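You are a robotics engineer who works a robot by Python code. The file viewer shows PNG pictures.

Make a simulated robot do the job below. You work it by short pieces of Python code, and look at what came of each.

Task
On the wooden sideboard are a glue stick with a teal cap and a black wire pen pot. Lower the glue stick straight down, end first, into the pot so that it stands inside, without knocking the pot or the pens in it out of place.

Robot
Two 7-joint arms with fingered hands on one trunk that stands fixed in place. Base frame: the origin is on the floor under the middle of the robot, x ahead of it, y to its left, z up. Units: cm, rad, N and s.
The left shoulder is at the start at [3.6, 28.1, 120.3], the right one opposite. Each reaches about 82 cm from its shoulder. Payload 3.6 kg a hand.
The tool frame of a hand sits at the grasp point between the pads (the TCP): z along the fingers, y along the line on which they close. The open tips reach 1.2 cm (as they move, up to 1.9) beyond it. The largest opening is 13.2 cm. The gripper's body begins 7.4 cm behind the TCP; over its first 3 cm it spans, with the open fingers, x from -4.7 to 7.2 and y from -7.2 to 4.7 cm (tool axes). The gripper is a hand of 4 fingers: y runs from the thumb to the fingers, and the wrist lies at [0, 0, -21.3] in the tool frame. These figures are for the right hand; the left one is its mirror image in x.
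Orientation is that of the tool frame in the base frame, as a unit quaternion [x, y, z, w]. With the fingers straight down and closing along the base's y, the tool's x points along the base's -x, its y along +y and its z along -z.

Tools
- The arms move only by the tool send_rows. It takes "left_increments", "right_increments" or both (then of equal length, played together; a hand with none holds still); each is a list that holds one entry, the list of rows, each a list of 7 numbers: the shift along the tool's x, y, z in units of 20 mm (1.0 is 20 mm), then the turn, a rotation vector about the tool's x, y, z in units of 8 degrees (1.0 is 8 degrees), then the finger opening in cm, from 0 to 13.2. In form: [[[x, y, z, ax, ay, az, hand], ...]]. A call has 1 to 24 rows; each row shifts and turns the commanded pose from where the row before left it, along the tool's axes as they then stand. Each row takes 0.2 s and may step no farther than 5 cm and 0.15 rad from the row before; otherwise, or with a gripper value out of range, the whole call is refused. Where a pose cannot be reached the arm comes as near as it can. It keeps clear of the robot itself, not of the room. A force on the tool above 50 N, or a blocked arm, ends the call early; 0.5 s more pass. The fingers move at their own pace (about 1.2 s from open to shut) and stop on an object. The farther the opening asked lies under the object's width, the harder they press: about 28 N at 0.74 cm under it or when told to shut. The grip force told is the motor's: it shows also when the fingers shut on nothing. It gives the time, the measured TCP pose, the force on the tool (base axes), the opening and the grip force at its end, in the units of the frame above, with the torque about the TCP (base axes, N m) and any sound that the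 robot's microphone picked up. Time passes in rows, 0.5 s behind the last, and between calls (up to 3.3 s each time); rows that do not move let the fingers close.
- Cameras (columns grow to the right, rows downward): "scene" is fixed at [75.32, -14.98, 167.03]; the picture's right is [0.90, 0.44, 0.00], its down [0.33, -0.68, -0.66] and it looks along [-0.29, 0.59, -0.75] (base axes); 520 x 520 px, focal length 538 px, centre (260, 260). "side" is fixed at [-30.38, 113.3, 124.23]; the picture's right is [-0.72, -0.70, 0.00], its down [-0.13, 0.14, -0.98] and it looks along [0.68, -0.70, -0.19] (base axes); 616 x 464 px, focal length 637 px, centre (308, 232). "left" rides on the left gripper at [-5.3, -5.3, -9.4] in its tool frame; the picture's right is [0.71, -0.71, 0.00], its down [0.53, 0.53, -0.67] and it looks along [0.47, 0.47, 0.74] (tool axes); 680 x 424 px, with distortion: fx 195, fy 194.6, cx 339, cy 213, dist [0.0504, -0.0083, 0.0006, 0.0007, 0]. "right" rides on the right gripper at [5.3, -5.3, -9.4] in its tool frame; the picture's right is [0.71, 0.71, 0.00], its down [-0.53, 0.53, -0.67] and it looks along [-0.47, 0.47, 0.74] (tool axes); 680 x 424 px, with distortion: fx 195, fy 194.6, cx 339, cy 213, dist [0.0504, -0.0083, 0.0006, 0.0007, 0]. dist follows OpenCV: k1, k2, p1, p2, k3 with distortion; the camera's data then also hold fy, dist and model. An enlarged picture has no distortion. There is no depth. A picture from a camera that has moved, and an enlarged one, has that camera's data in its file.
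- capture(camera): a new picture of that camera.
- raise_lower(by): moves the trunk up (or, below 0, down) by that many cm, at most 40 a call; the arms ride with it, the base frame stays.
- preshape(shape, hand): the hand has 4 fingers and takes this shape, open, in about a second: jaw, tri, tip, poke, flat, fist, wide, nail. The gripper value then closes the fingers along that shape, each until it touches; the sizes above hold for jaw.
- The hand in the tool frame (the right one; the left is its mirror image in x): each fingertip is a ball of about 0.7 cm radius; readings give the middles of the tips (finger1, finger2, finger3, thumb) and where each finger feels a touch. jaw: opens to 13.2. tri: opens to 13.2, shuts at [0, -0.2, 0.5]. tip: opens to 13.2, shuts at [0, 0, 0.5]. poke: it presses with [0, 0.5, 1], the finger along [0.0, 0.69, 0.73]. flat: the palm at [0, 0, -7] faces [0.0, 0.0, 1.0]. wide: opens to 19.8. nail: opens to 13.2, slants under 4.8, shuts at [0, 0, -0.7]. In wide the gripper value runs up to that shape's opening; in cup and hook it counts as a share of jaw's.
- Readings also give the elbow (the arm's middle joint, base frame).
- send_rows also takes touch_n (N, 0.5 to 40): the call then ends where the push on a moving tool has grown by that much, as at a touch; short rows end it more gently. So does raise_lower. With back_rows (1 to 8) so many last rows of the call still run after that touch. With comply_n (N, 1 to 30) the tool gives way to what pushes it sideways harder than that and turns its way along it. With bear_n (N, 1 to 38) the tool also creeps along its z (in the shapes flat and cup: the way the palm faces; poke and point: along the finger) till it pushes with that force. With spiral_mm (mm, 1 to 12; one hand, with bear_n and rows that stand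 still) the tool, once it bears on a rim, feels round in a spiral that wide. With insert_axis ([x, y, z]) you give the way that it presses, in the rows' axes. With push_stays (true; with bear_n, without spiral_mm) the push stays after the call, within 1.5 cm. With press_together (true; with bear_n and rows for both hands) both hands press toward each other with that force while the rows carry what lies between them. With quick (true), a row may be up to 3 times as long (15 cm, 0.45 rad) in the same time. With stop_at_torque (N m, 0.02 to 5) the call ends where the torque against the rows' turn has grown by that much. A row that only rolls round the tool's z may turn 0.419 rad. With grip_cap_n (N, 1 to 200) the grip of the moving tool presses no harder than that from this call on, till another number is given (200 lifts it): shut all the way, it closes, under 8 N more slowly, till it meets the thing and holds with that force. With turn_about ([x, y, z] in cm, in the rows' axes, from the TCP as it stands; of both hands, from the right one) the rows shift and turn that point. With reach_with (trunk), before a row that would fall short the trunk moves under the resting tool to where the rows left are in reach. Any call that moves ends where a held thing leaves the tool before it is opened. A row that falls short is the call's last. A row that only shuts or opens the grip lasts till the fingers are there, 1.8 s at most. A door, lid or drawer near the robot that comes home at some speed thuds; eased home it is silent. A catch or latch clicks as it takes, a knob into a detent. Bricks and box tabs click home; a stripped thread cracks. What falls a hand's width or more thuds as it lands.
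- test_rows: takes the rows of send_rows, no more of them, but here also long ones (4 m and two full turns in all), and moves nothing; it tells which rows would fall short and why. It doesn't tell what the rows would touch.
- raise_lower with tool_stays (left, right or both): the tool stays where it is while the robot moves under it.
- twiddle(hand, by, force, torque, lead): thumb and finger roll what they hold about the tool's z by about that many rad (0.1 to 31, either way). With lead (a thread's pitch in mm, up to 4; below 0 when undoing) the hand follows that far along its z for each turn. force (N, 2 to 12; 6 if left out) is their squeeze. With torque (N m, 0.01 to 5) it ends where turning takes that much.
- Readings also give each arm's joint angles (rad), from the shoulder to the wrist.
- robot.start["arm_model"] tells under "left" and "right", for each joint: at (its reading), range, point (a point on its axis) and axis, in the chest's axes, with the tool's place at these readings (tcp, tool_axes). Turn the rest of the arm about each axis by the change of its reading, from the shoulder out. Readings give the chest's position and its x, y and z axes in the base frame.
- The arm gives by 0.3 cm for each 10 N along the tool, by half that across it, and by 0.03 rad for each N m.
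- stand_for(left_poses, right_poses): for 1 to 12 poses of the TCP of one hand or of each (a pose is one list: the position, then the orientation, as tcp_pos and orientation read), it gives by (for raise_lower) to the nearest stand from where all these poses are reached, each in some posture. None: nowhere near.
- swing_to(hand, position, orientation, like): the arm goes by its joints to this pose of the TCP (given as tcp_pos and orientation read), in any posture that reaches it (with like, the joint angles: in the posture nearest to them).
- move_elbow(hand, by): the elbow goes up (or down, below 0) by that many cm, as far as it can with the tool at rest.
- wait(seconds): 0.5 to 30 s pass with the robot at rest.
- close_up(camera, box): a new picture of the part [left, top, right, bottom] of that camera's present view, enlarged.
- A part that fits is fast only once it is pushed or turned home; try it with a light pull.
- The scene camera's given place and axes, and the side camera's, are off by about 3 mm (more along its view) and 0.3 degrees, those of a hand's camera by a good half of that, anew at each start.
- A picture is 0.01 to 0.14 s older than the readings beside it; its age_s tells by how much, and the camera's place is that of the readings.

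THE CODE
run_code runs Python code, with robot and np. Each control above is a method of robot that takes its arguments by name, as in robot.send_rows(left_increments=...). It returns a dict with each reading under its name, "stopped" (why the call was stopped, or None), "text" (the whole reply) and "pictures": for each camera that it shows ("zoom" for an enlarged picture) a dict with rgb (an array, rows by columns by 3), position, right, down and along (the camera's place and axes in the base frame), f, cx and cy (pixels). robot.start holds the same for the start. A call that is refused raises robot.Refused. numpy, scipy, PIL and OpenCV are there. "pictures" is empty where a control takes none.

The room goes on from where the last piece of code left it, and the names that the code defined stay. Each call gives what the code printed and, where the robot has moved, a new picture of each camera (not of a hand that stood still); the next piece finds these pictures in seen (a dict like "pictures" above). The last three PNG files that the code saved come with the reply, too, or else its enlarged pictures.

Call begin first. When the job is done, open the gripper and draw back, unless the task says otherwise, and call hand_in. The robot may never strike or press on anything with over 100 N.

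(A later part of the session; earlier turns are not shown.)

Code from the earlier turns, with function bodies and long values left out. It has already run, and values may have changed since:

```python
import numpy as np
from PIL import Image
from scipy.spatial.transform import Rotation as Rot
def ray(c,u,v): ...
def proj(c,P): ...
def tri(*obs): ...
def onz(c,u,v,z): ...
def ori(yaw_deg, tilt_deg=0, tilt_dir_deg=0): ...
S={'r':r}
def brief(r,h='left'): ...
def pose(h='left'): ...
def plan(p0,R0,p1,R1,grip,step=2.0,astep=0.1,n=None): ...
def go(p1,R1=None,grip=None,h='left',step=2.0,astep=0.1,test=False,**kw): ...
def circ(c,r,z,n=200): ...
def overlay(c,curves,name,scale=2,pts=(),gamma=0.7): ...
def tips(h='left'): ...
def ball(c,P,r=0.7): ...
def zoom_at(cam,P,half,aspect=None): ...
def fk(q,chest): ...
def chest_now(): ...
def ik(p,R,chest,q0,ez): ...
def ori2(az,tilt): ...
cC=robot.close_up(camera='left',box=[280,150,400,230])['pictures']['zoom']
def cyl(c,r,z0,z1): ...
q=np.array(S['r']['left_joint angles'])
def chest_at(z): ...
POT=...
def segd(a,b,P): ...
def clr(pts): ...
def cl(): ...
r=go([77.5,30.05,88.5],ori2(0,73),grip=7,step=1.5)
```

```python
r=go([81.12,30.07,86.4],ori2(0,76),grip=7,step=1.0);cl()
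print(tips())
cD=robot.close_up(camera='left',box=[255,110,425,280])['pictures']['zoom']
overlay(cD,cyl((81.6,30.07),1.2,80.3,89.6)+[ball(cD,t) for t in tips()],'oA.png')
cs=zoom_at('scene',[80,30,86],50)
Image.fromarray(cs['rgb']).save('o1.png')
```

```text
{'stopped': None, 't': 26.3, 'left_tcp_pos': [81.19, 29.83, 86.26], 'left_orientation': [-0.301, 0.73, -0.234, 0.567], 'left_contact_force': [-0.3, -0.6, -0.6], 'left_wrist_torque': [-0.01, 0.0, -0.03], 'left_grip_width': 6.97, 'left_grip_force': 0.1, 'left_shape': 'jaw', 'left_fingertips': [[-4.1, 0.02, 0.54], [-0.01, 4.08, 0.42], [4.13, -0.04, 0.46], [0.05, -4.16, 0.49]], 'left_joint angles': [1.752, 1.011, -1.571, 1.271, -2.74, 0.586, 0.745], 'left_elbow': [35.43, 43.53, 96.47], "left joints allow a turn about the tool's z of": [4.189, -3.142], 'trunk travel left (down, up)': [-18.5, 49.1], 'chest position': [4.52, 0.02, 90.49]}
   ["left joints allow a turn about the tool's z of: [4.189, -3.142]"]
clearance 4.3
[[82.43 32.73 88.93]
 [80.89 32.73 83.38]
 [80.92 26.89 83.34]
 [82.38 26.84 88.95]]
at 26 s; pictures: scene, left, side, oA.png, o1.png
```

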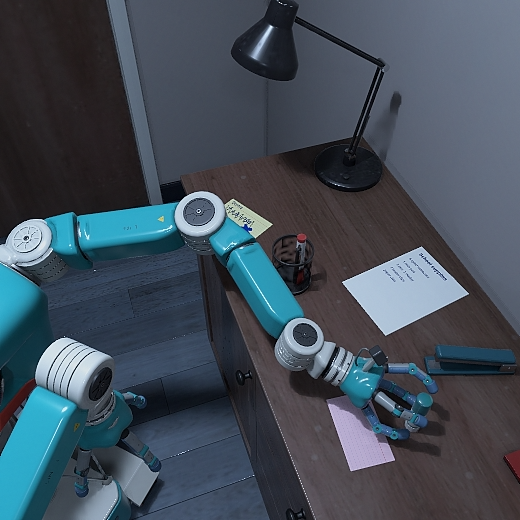

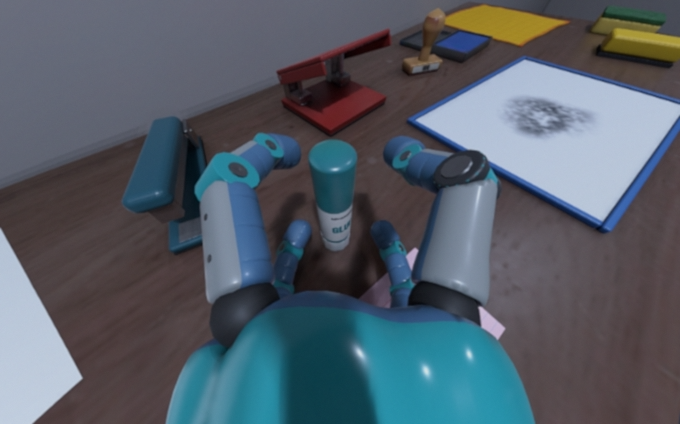

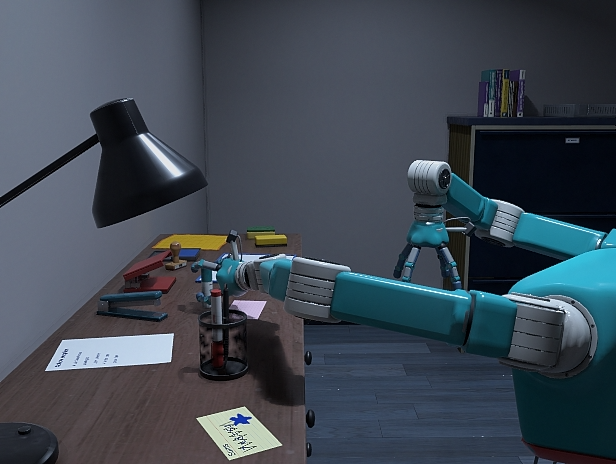

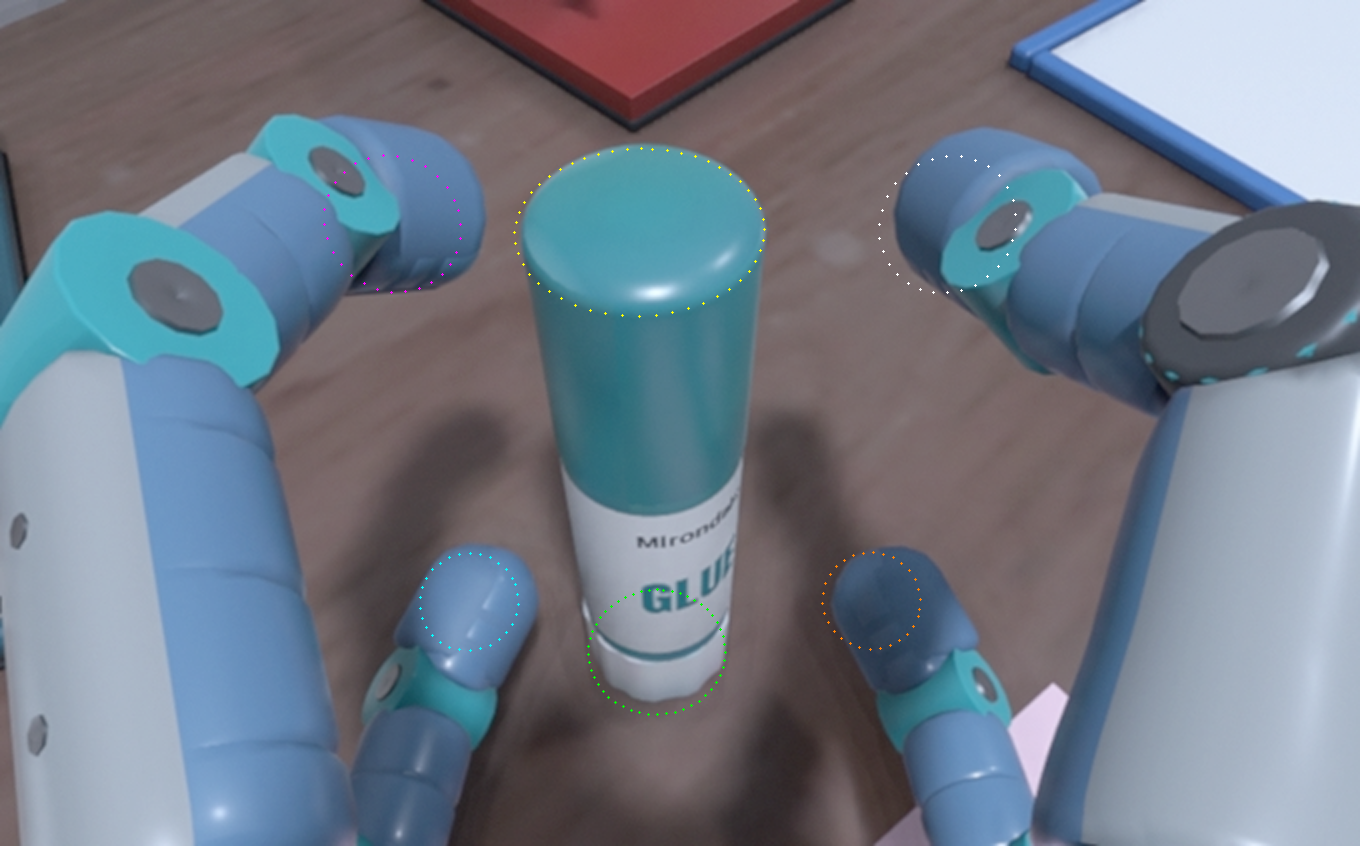

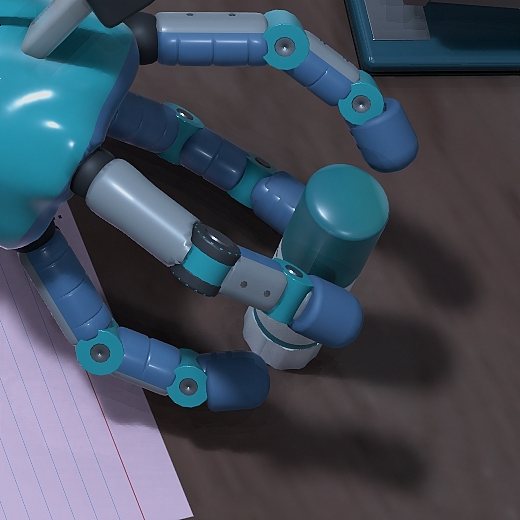

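```python
def rel(d,grip=None,**kw): return go(pose()[0]+np.array(d,float),None,grip,**kw)
r=rel([0,0.43,0],grip=7)
r=rel([0,0,0],grip=5.0)
print(tips())
cD=robot.close_up(camera='left',box=[255,110,425,280])['pictures']['zoom']
overlay(cD,cyl((81.6,30.07),1.2,80.3,89.6)+[ball(cD,t) for t in tips()],'oA.png')
cs=zoom_at('scene',[80,30,86],50)
Image.fromarray(cs['rgb']).save('o1.png')
```

```text
{'stopped': None, 't': 26.8, 'left_tcp_pos': [81.28, 30.37, 86.29], 'left_orientation': [-0.301, 0.73, -0.234, 0.567], 'left_contact_force': [-0.1, 0.2, 0.1], 'left_wrist_torque': [-0.01, 0.03, -0.01], 'left_grip_width': 6.97, 'left_grip_force': 0.1, 'left_shape': 'jaw', 'left_fingertips': [[-4.1, 0.02, 0.54], [-0.01, 4.08, 0.42], [4.13, -0.04, 0.46], [0.05, -4.16, 0.49]], 'left_joint angles': [1.751, 1.016, -1.571, 1.264, -2.737, 0.576, 0.74], 'left_elbow': [35.31, 43.69, 96.35], "left joints allow a turn about the tool's z of": [4.189, -3.316], 'trunk travel left (down, up)': [-18.5, 49.1], 'chest position': [4.52, 0.03, 90.49]}
   ["left joints allow a turn about the tool's z of: [4.189, -3.316]"]
{'stopped': None, 't': 28.0, 'left_tcp_pos': [81.28, 30.35, 86.3], 'left_orientation': [-0.301, 0.73, -0.234, 0.567], 'left_contact_force': [-0.1, 0.4, -0.2], 'left_mean force': [0.05, 0.16, 0.15], 'left_wrist_torque': [0.01, 0.01, 0.02], 'left_grip_width': 4.94, 'left_grip_force': 0.0, 'left_shape': 'jaw', 'left_fingertips': [[-3.11, -0.02, 0.46], [-0.07, 3.11, 0.48], [3.1, -0.02, 0.54], [-0.02, -3.1, 0.5]], 'left_joint angles': [1.751, 1.016, -1.571, 1.265, -2.737, 0.576, 0.74], 'left_elbow': [35.31, 43.69, 96.35], "left joints allow a turn about the tool's z of": [4.189, -3.316], 'trunk travel left (down, up)': [-18.5, 49.1], 'chest position': [4.52, 0.01, 90.49]}
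   ["left joints allow a turn about the tool's z of: [4.189, -3.316]"]
[[82.28 32.53 88.34]
 [81.22 32.6  84.1 ]
 [81.26 28.15 84.05]
 [82.31 28.17 88.31]]
at 28 s; pictures: scene, left, side, oA.png, o1.png
```

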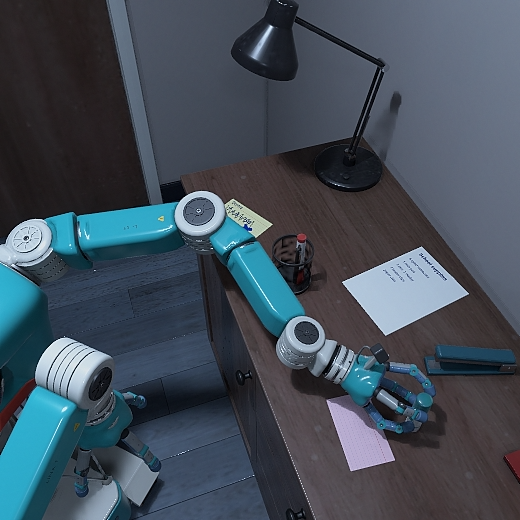

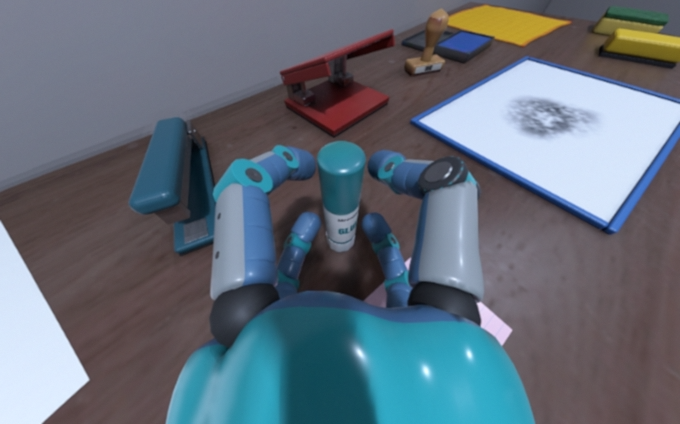

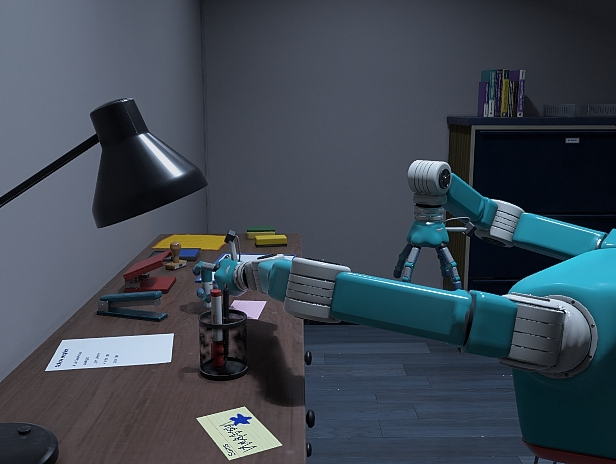

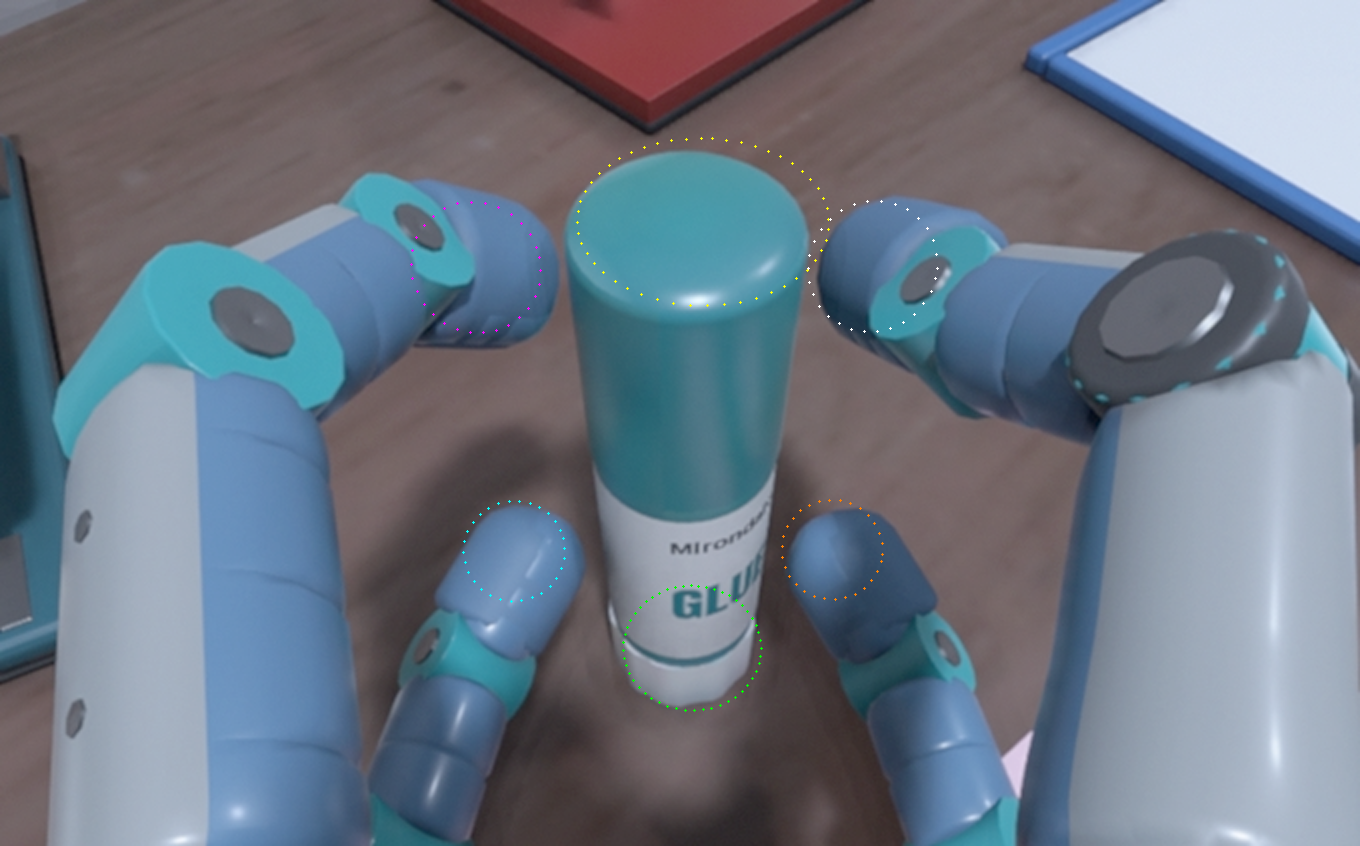

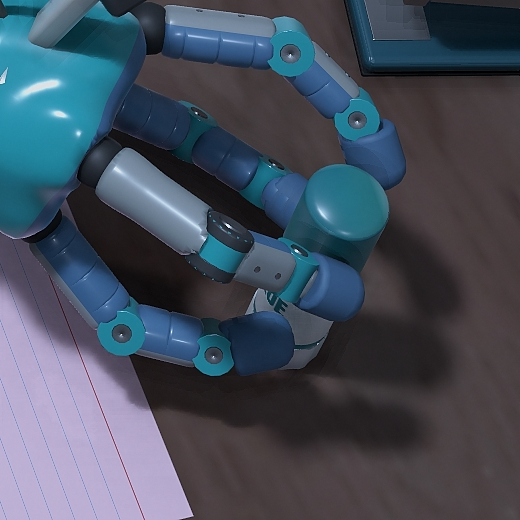

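```python
r=robot.send_rows(left_increments=[[[0,0,0,0,0,0,g] for g in (4.5,4.1,3.7,3.3,2.9,2.9,2.9)]],grip_cap_n=6);brief(r);S['grip']=2.9
print(tips())
cD=robot.close_up(camera='left',box=[255,110,425,280])['pictures']['zoom']
cs=zoom_at('scene',[80,30,86],50)
```

```text
{'stopped': None, 't': 30.0, 'left_tcp_pos': [81.27, 30.35, 86.31], 'left_orientation': [-0.301, 0.73, -0.234, 0.567], 'left_contact_force': [1.2, 0.2, 0.6], 'left_mean force': [-0.16, -0.01, 0.13], 'left_wrist_torque': [-0.03, 0.02, 0.0], 'left_grip_width': 3.62, 'left_grip_force': 5.8, 'left_shape': 'jaw', 'left_fingertips': [[-2.33, 0.06, 0.43], [0.03, 2.21, 0.45], [2.23, -0.04, 0.37], [-0.05, -2.4, 0.5]], 'left_touch': [[-1.95, -0.28, 0.46], [0.32, 1.82, 0.64], [1.99, 0.3, 0.62], [-0.24, -2.1, 0.32]], 'left_joint angles': [1.751, 1.016, -1.573, 1.265, -2.735, 0.576, 0.74], 'left_elbow': [35.31, 43.69, 96.35], "left joints allow a turn about the tool's z of": [4.189, -3.316], 'trunk travel left (down, up)': [-18.5, 49.1], 'chest position': [4.52, 0.01, 90.49]}
   ["left joints allow a turn about the tool's z of: [4.189, -3.316]"]
[[82.09 32.04 87.76]
 [81.32 31.9  84.67]
 [81.24 28.75 84.71]
 [82.18 28.68 87.86]]
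at 30 s; pictures: scene, left, side, 111_zoom.png, 113_zoom.png
```

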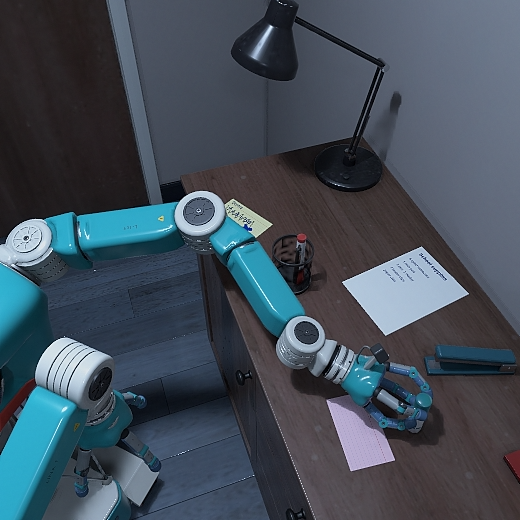

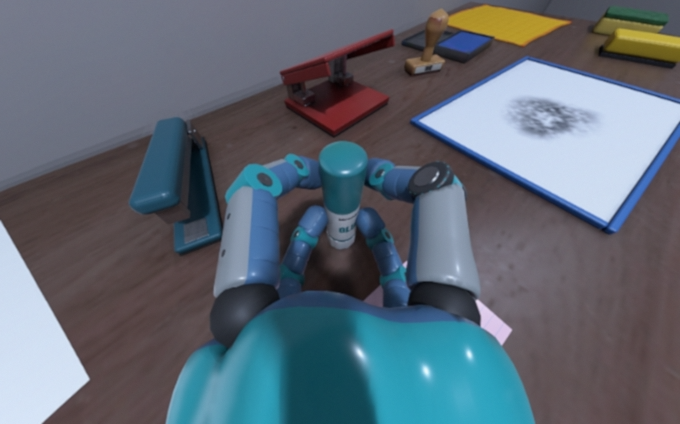

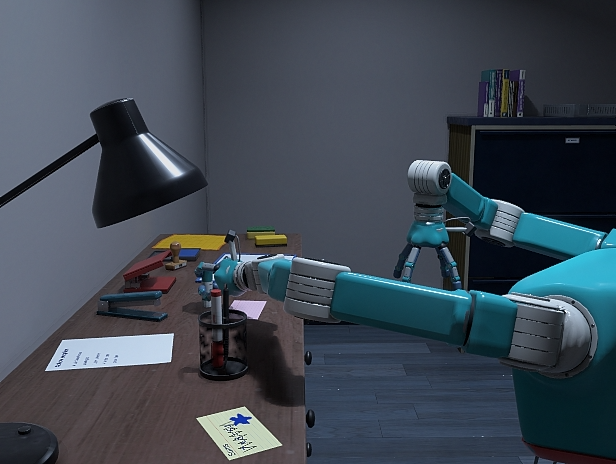

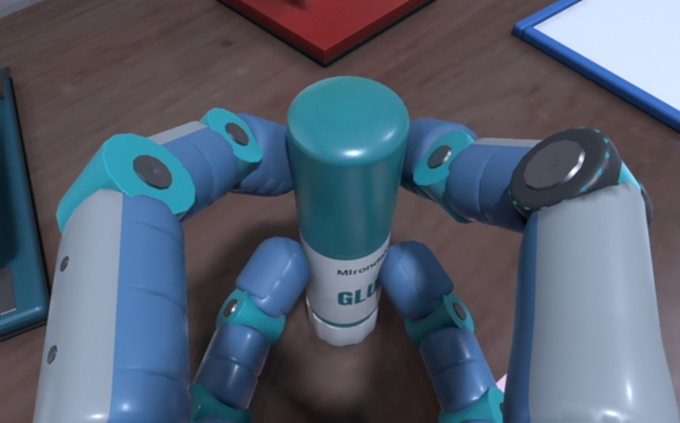

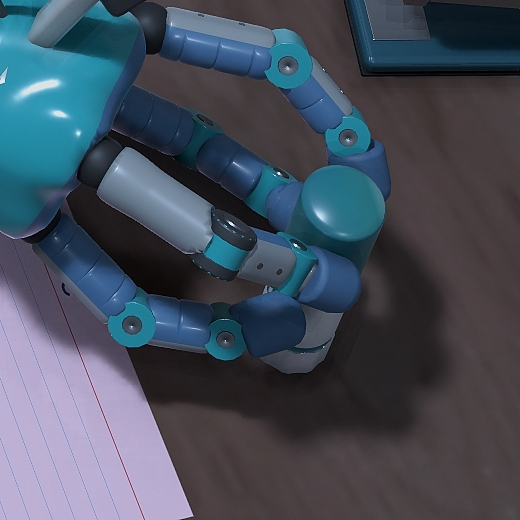

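```python
r=rel([-0.5,0,4.5],step=0.8);cl()
cD=robot.close_up(camera='left',box=[255,110,425,280])['pictures']['zoom']
cs=zoom_at('scene',pose()[0],50)
cd=zoom_at('side',pose()[0],55)
```

```text
{'stopped': None, 't': 31.6, 'left_tcp_pos': [80.65, 30.34, 90.74], 'left_orientation': [-0.3, 0.729, -0.234, 0.569], 'left_contact_force': [0.0, -0.5, -0.2], 'left_wrist_torque': [-0.01, 0.0, -0.02], 'left_grip_width': 3.61, 'left_grip_force': 6.5, 'left_shape': 'jaw', 'left_fingertips': [[-2.33, 0.06, 0.43], [0.03, 2.21, 0.45], [2.23, -0.04, 0.37], [-0.05, -2.4, 0.5]], 'left_touch': [[-1.94, -0.3, 0.41], [0.33, 1.76, 0.61], [1.99, 0.31, 0.7], [-0.34, -2.12, 0.24]], 'left_joint angles': [1.819, 1.045, -1.581, 1.288, -2.625, 0.592, 0.649], 'left_elbow': [34.72, 44.03, 99.11], "left joints allow a turn about the tool's z of": [4.538, -3.316], 'trunk travel left (down, up)': [-18.5, 49.1], 'chest position': [4.37, 0.08, 91.03]}
   ["left joints allow a turn about the tool's z of: [4.538, -3.316]"]
clearance 5.9
at 32 s; pictures: scene, left, side, 116_zoom.png, 118_zoom.png, 120_zoom.png
```

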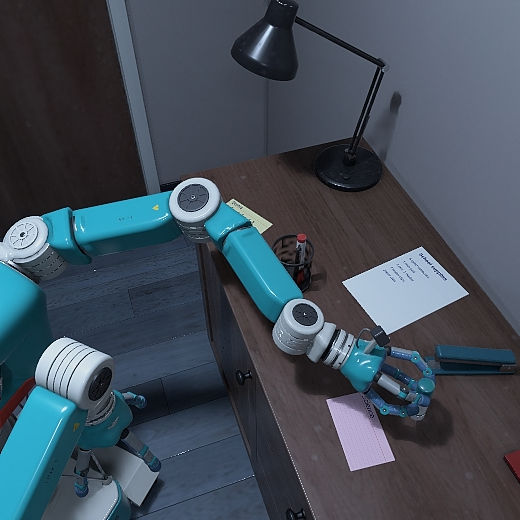

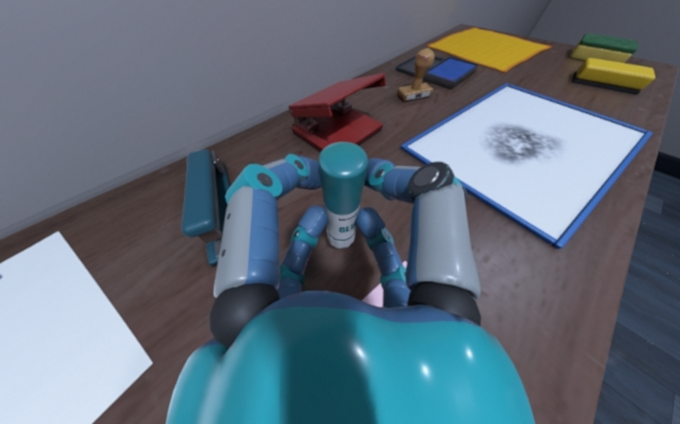

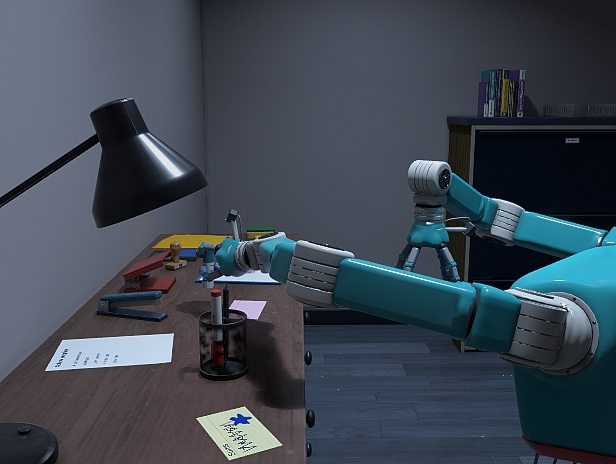

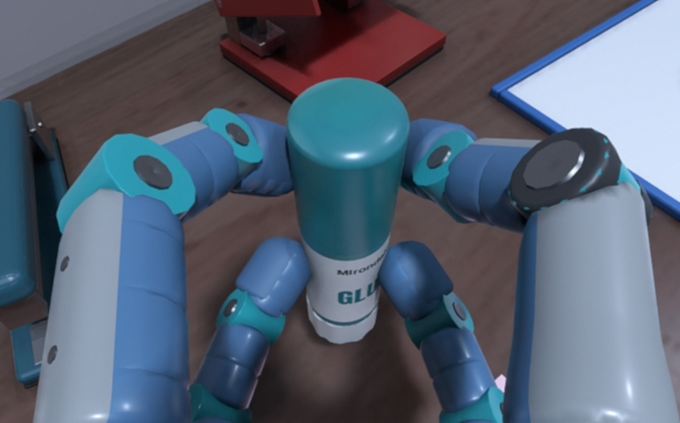

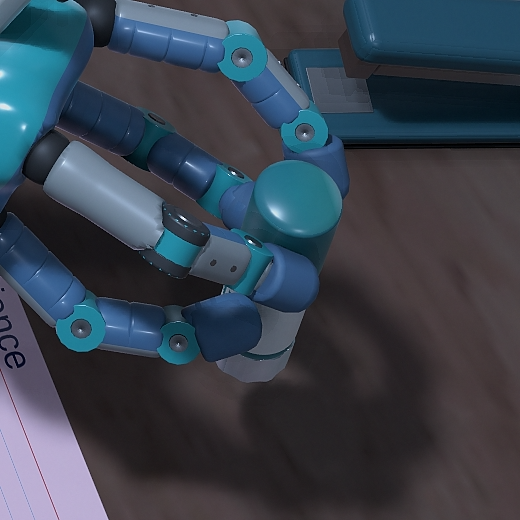

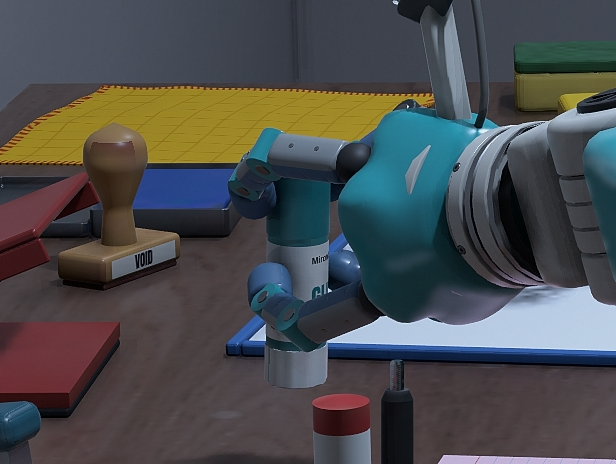

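```python
q=np.array(S['r']['left_joint angles'])
for p in ([70,31,92],[59,33.5,91],[59,33.5,86.3]):
  for az in (0,-8):
    for ez in (92,96,100):
        x,pts,e=ik(np.array(p),ori2(az,72.5),chest_now(),q,ez); print(p,az,x,pts[3],round(e,2),clr(pts))
go([59,33.5,91],ori2(-3,72.5),test=True)
print(robot.stand_for(left_poses=[[59.5,33.5,89.8]+list(ori(0).as_quat()),[59.5,33.5,106]+list(ori(0).as_quat())])['text'])
```

```text
[70, 31, 92] 0 [ 1.35  1.21 -0.83  1.8  -2.58  1.02  0.3 ] [29.7  50.93 92.  ] 0.0 5.6
[70, 31, 92] 0 [ 1.53  1.29 -1.1   1.81 -2.57  0.94  0.46] [29.08 51.18 96.  ] 0.0 7.1
[70, 31, 92] 0 [ 1.76  1.34 -1.42  1.82 -2.58  0.86  0.62] [ 28.54  50.7  100.  ] 0.0 8.8
[70, 31, 92] -8 [ 1.31  1.26 -0.8   1.78 -2.45  0.84  0.16] [28.36 52.09 92.  ] 0.0 5.1
[70, 31, 92] -8 [ 1.5   1.34 -1.08  1.79 -2.46  0.75  0.32] [27.73 52.29 96.  ] 0.0 6.5
[70, 31, 92] -8 [ 1.75  1.39 -1.43  1.79 -2.51  0.66  0.51] [ 27.23  51.77 100.  ] 0.0 7.6
[59, 33.5, 91] 0 [ 1.02  1.46 -0.54  2.23 -2.57  1.13  0.43] [21.69 56.29 92.  ] 0.0 11.4
[59, 33.5, 91] 0 [ 1.23  1.57 -0.82  2.24 -2.58  1.05  0.57] [20.94 56.32 96.  ] 0.0 11.5
[59, 33.5, 91] 0 [ 1.6   1.64 -1.27  2.26 -2.63  0.98  0.71] [ 20.36  55.75 100.  ] 0.0 11.5
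[59, 33.5, 91] -8 [ 0.9   1.51 -0.43  2.19 -2.46  0.91  0.29] [19.57 57.2  92.  ] 0.0 9.4
[59, 33.5, 91] -8 [ 1.1   1.62 -0.71  2.21 -2.5   0.82  0.44] [18.83 57.14 96.  ] 0.0 9.4
[59, 33.5, 91] -8 [ 1.53  1.7  -1.23  2.22 -2.58  0.74  0.62] [ 18.31  56.51 100.  ] 0.0 9.4
[59, 33.5, 86.3] 0 [ 1.02  1.48 -0.72  2.25 -2.74  1.06  0.58] [21.17 56.53 92.  ] 0.0 10.2
[59, 33.5, 86.3] 0 [ 1.28  1.57 -1.05  2.27 -2.78  1.    0.74] [21.1  56.25 96.  ] 0.0 10.2
[59, 33.5, 86.3] 0 [ 1.68  1.61 -1.53  2.27 -2.84  0.96  0.9 ] [ 21.21  55.38 100.  ] 0.0 10.2
[59, 33.5, 86.3] -8 [ 0.88  1.53 -0.59  2.22 -2.66  0.83  0.46] [19.06 57.4  92.  ] 0.0 7.8
[59, 33.5, 86.3] -8 [ 1.15  1.63 -0.94  2.23 -2.74  0.77  0.65] [19.   57.09 96.  ] 0.0 7.8
[59, 33.5, 86.3] -8 [ 1.63  1.68 -1.51  2.24 -2.86  0.72  0.85] [ 19.17  56.22 100.  ] 0.0 7.8
every row is in reach
left fingertips at the last pose, as now bent (base frame): [[60.0, 35.0, 92.4], [59.1, 35.0, 89.3], [58.9, 31.8, 89.3], [59.9, 31.7, 92.4]]
by: 20.0
at 32 s; pictures: scene, side
```

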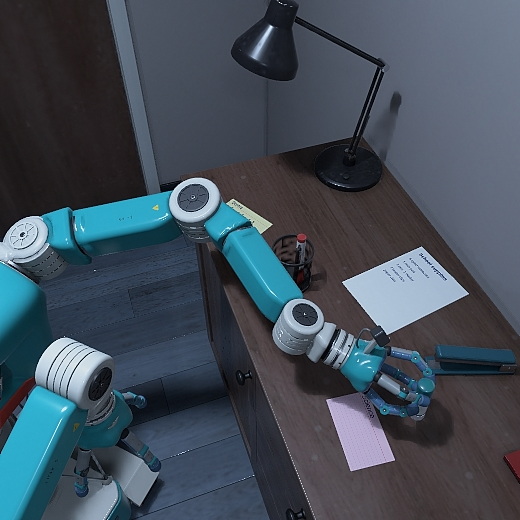

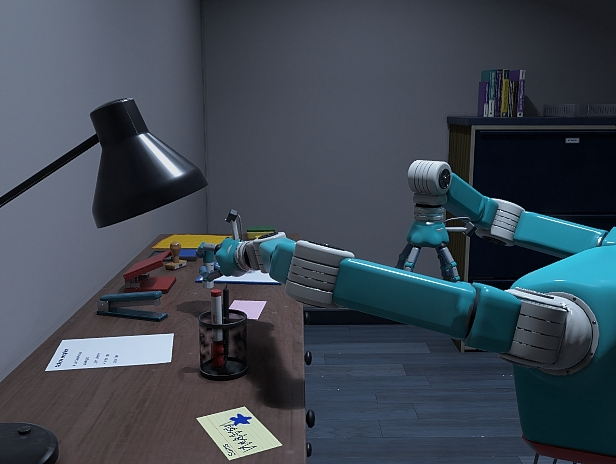

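```python
r=go([70,31,92],ori2(0,73),step=1.5);cl()
if not r['stopped']:
    r=go([58.5,33.5,90],ori2(0,72.5),step=1.5);cl()
cD=robot.close_up(camera='left',box=[255,110,425,280])['pictures']['zoom']
cs=zoom_at('scene',pose()[0]-[0,0,1],45)
cd=zoom_at('side',pose()[0]-[0,0,1],60)
```

```text
{'stopped': None, 't': 33.7, 'left_tcp_pos': [69.91, 31.02, 91.96], 'left_orientation': [-0.308, 0.742, -0.226, 0.55], 'left_contact_force': [0.4, 0.4, 0.9], 'left_wrist_torque': [0.0, -0.04, -0.04], 'left_grip_width': 3.61, 'left_grip_force': 6.0, 'left_shape': 'jaw', 'left_fingertips': [[-2.33, 0.06, 0.43], [0.03, 2.21, 0.45], [2.23, -0.04, 0.37], [-0.05, -2.4, 0.5]], 'left_touch': [[-1.9, -0.32, 0.44], [0.31, 1.95, 0.72], [1.98, 0.23, 0.71], [-0.32, -2.08, 0.4]], 'left_joint angles': [1.918, 1.349, -1.611, 1.826, -2.59, 0.822, 0.719], 'left_elbow': [28.03, 50.05, 102.19], "left joints allow a turn about the tool's z of": [4.363, -3.316], 'trunk travel left (down, up)': [-18.5, 49.1], 'chest position': [4.6, -0.09, 90.62]}
   ["left joints allow a turn about the tool's z of: [4.363, -3.316]"]
clearance 9.7
{'stopped': None, 't': 35.7, 'left_tcp_pos': [58.68, 33.48, 89.92], 'left_orientation': [-0.309, 0.744, -0.228, 0.547], 'left_contact_force': [-0.2, 0.3, -1.1], 'left_wrist_torque': [0.0, 0.03, 0.02], 'left_grip_width': 3.64, 'left_grip_force': 6.6, 'left_shape': 'jaw', 'left_fingertips': [[-2.33, 0.06, 0.43], [0.03, 2.21, 0.45], [2.23, -0.04, 0.37], [-0.05, -2.4, 0.5]], 'left_touch': [[-1.87, -0.26, 0.35], [0.27, 1.84, 0.79], [1.99, 0.33, 0.85], [-0.33, -2.04, 0.34]], 'left_joint angles': [1.833, 1.653, -1.566, 2.281, -2.695, 0.948, 0.824], 'left_elbow': [19.94, 55.46, 101.72], "left joints allow a turn about the tool's z of": [4.189, -2.269], 'trunk travel left (down, up)': [-18.5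, 49.1], 'chest position': [4.39, 0.04, 90.8]}
   ["left joints allow a turn about the tool's z of: [4.189, -2.269]"]
clearance 11.4
at 36 s; pictures: scene, left, side, 127_zoom.png, 129_zoom.png, 131_zoom.png
```

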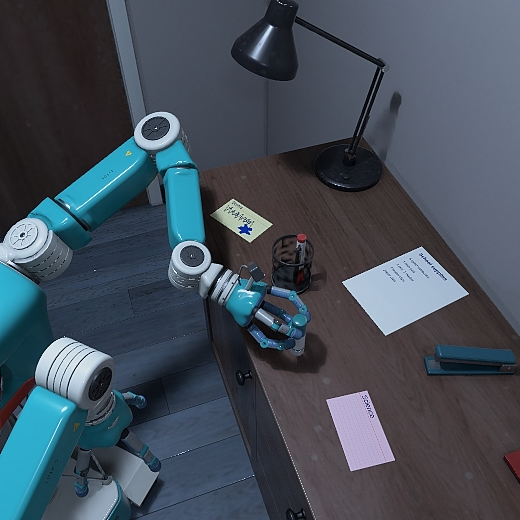

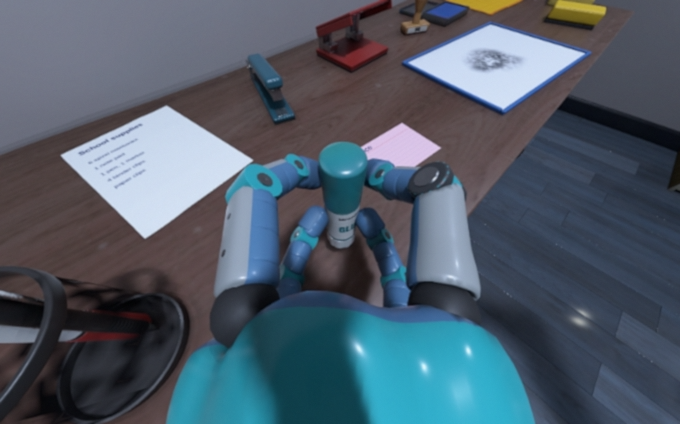

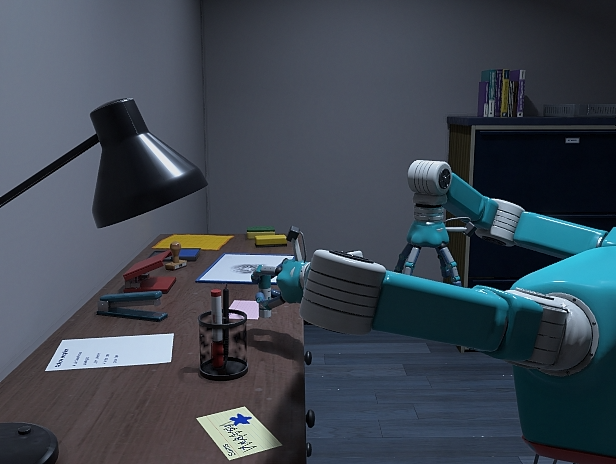

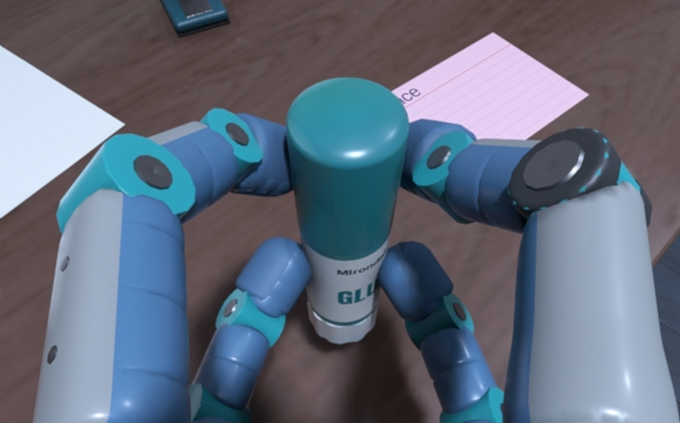

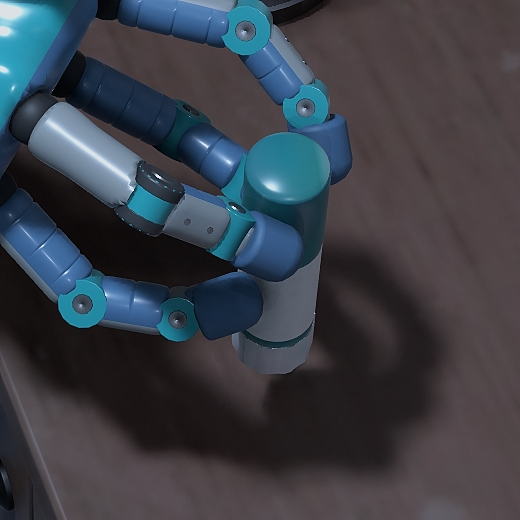

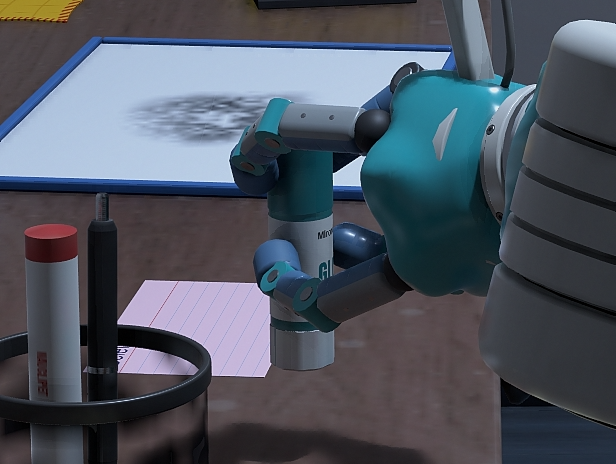

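```python
b,e=tri((cs,272,342),(cd,302,362));print(b,e)
def vcyl(c,b,r=1.2,L=9.3):
    out=[circ(b,r,b[2]),circ(b,r,b[2]+L)]
    d=np.array(b[:2])-c['position'][:2];d/=np.linalg.norm(d);n=np.array([-d[1],d[0],0])
    for s in (1,-1): out.append(np.linspace(b+s*r*n,b+s*r*n+[0,0,L],120))
    return out
overlay(cs,vcyl(cs,b),'o1.png');overlay(cd,vcyl(cd,b),'o3.png')
```

```text
[58.95 33.87 83.98] [0.09, 0.09]
at 36 s; pictures: o1.png, o3.png
```

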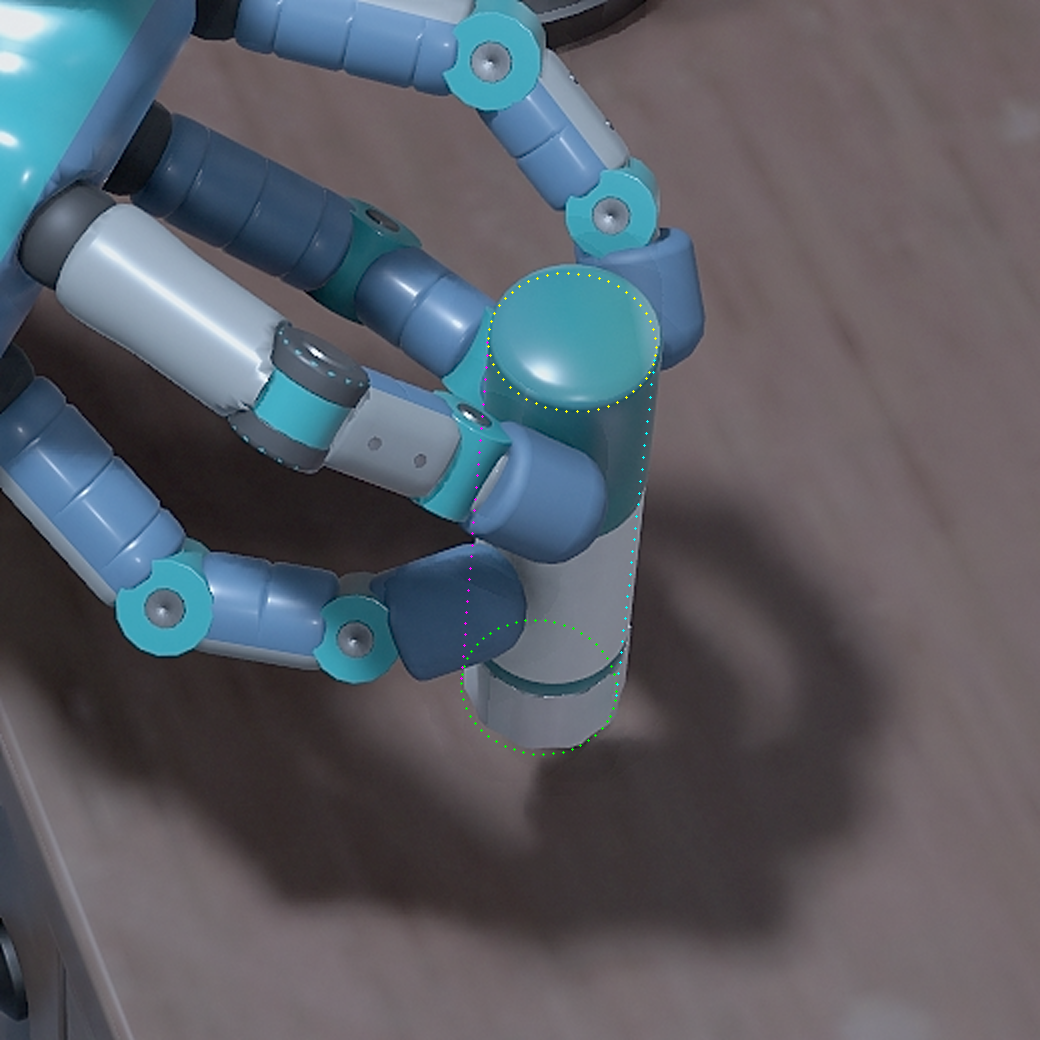

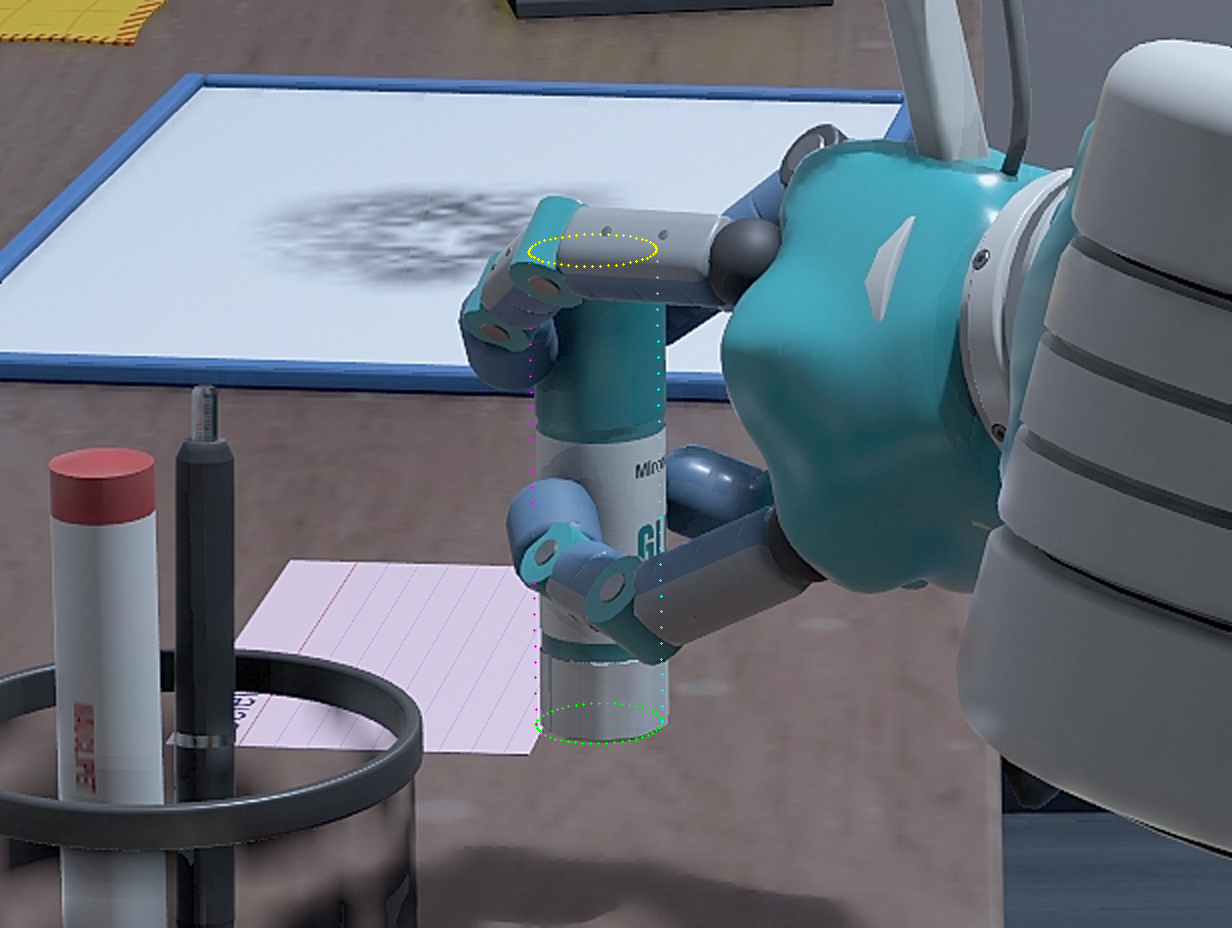

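```python
r=robot.move_elbow(hand='left',by=-3.5);brief(r)
r=rel([0,0,-2.8],step=0.7)
r=rel([0,0,-1.4],step=0.1,touch_n=2)
cs=zoom_at('scene',pose()[0]-[0,0,1],45)
cd=zoom_at('side',pose()[0]-[0,0,1],60)
```

```text
{'stopped': None, 't': 37.0, 'left_tcp_pos': [58.69, 33.52, 89.95], 'left_orientation': [-0.309, 0.744, -0.228, 0.547], 'left_contact_force': [0.1, 0.4, -1.4], 'left_wrist_torque': [0.03, 0.02, 0.0], 'left_grip_width': 3.62, 'left_grip_force': 5.8, 'left_shape': 'jaw', 'left_fingertips': [[-2.33, 0.0, 0.54], [0.03, 2.21, 0.45], [2.23, -0.04, 0.37], [-0.05, -2.4, 0.5]], 'left_touch': [[-1.95, -0.22, 0.43], [0.26, 1.95, 0.8], [1.99, 0.31, 0.76], [-0.31, -2.19, 0.29]], 'left_joint angles': [1.504, 1.637, -1.173, 2.276, -2.641, 0.993, 0.71], 'left_elbow': [19.83, 56.15, 98.9], 'trunk travel left (down, up)': [-18.5, 49.1], 'chest position': [4.4, 0.08, 90.71]}
{'stopped': None, 't': 38.3, 'left_tcp_pos': [58.57, 33.41, 87.21], 'left_orientation': [-0.309, 0.744, -0.228, 0.547], 'left_contact_force': [0.1, 0.1, -0.2], 'left_wrist_torque': [-0.01, -0.01, 0.01], 'left_grip_width': 3.6, 'left_grip_force': 6.4, 'left_shape': 'jaw', 'left_fingertips': [[-2.33, 0.0, 0.54], [0.03, 2.21, 0.45], [2.23, -0.04, 0.37], [-0.05, -2.4, 0.5]], 'left_touch': [[-1.87, -0.26, 0.36], [0.28, 1.94, 0.82], [2.03, 0.33, 0.82], [-0.29, -2.06, 0.23]], 'left_joint angles': [1.431, 1.616, -1.187, 2.286, -2.747, 0.991, 0.773], 'left_elbow': [20.57, 56.27, 97.26], "left joints allow a turn about the tool's z of": [4.014, -3.491], 'trunk travel left (down, up)': [-18.5, 49.1], 'chest position': [4.39, 0.07, 90.71]}
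   ["left joints allow a turn about the tool's z of: [4.014, -3.491]"]
{'stopped': "stopped in row 14 (left hand): the force on the tool changed by as much as was asked; the commanded pose now lies on the row's line, as far along as the tool got", 't': 41.7, 'left_tcp_pos': [58.73, 33.42, 86.34], 'left_orientation': [-0.309, 0.744, -0.228, 0.547], 'left_contact_force': [-0.3, 0.7, 0.3], 'left_wrist_torque': [-0.02, -0.01, 0.03], 'left_grip_width': 3.6, 'left_grip_force': 6.2, 'left_shape': 'jaw', 'left_fingertips': [[-2.33, 0.0, 0.54], [0.03, 2.21, 0.45], [2.23, -0.04, 0.37], [-0.05, -2.4, 0.5]], 'left_touch': [[-1.89, -0.28, 0.47], [0.27, 1.86, 0.8], [2.0, 0.36, 0.83], [-0.23, -2.12, 0.27]], 'left_joint angles': [1.407, 1.604, -1.189, 2.285, -2.782, 0.995, 0.791], 'left_elbow': [20.63, 56.1, 97.14], "left joints allow a turn about the tool's z of": [3.84, -3.491], 'trunk travel left (down, up)': [-18.5, 49.1], 'chest position': [4.39, 0.08, 90.71]}
   ["left joints allow a turn about the tool's z of: [3.84, -3.491]", "stopped in row 14 (left hand): the force on the tool changed by as much as was asked; the commanded pose now lies on the row's line, as far along as the tool got"]
at 42 s; pictures: scene, left, side, 137_zoom.png, 139_zoom.png
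```

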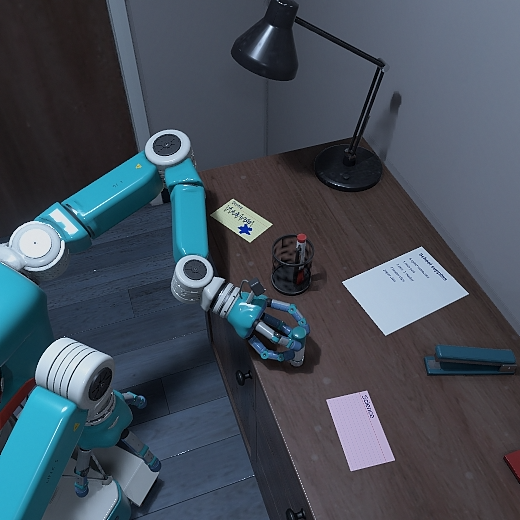

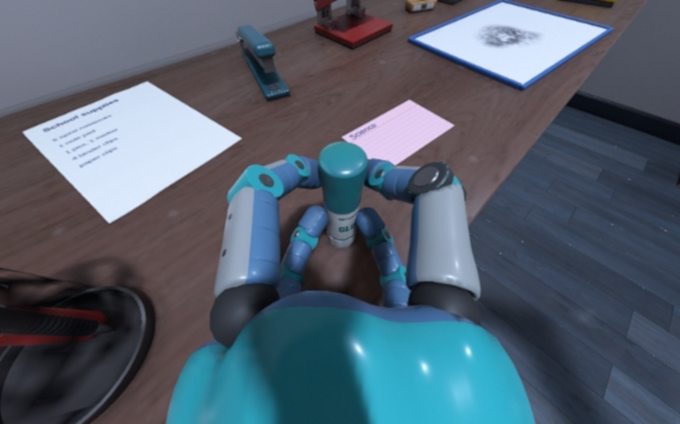

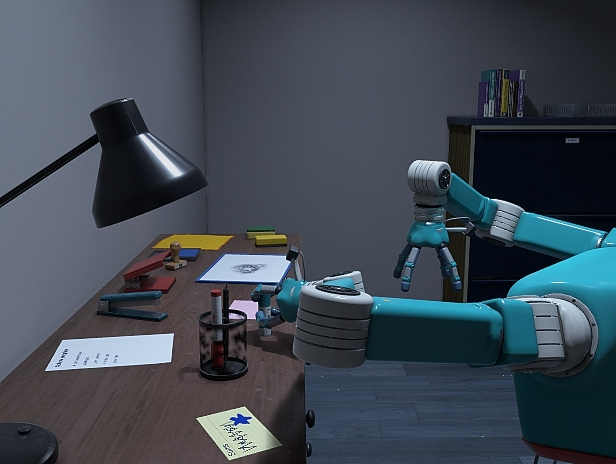

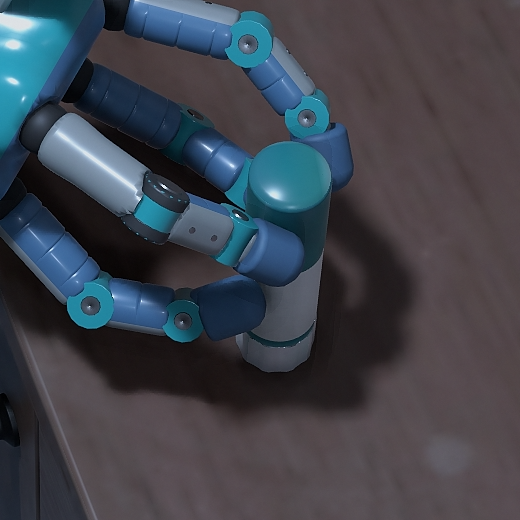

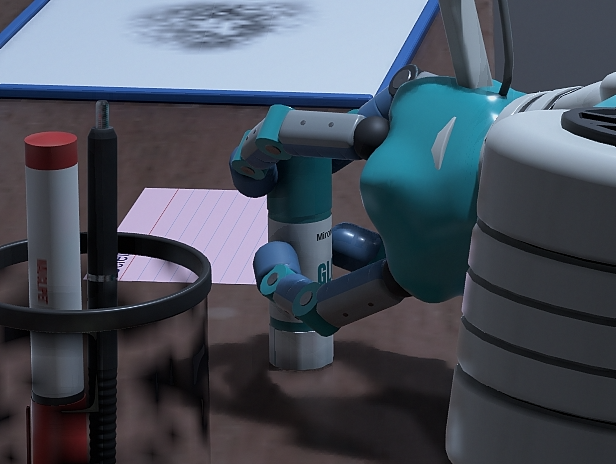

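```python
r=robot.send_rows(left_increments=[[[0,0,0,0,0,0,g] for g in (3.5,3.9,4.3,5,6.5,8.5)]]);brief(r);S['grip']=8.5
cs=zoom_at('scene',pose()[0]-[0,0,1],45)
cd=zoom_at('side',pose()[0]-[0,0,1],60)
```

```text
{'stopped': None, 't': 44.2, 'left_tcp_pos': [58.69, 33.46, 86.31], 'left_orientation': [-0.309, 0.744, -0.228, 0.547], 'left_contact_force': [-0.3, -0.3, -0.4], 'left_mean force': [0.15, -0.16, -0.21], 'left_wrist_torque': [-0.01, 0.0, 0.01], 'left_grip_width': 8.3, 'left_grip_force': 0.0, 'left_shape': 'jaw', 'left_fingertips': [[-4.86, -0.01, 0.58], [0.02, 4.97, 0.5], [4.88, -0.06, 0.5], [0.0, -4.86, 0.55]], 'left_joint angles': [1.405, 1.606, -1.189, 2.286, -2.786, 0.993, 0.792], 'left_elbow': [20.79, 55.97, 97.48], "left joints allow a turn about the tool's z of": [3.84, -3.491], 'trunk travel left (down, up)': [-18.5, 49.1], 'chest position': [4.39, 0.07, 90.71]}
   ["left joints allow a turn about the tool's z of: [3.84, -3.491]"]
at 44 s; pictures: scene, left, side, 143_zoom.png, 145_zoom.png
```

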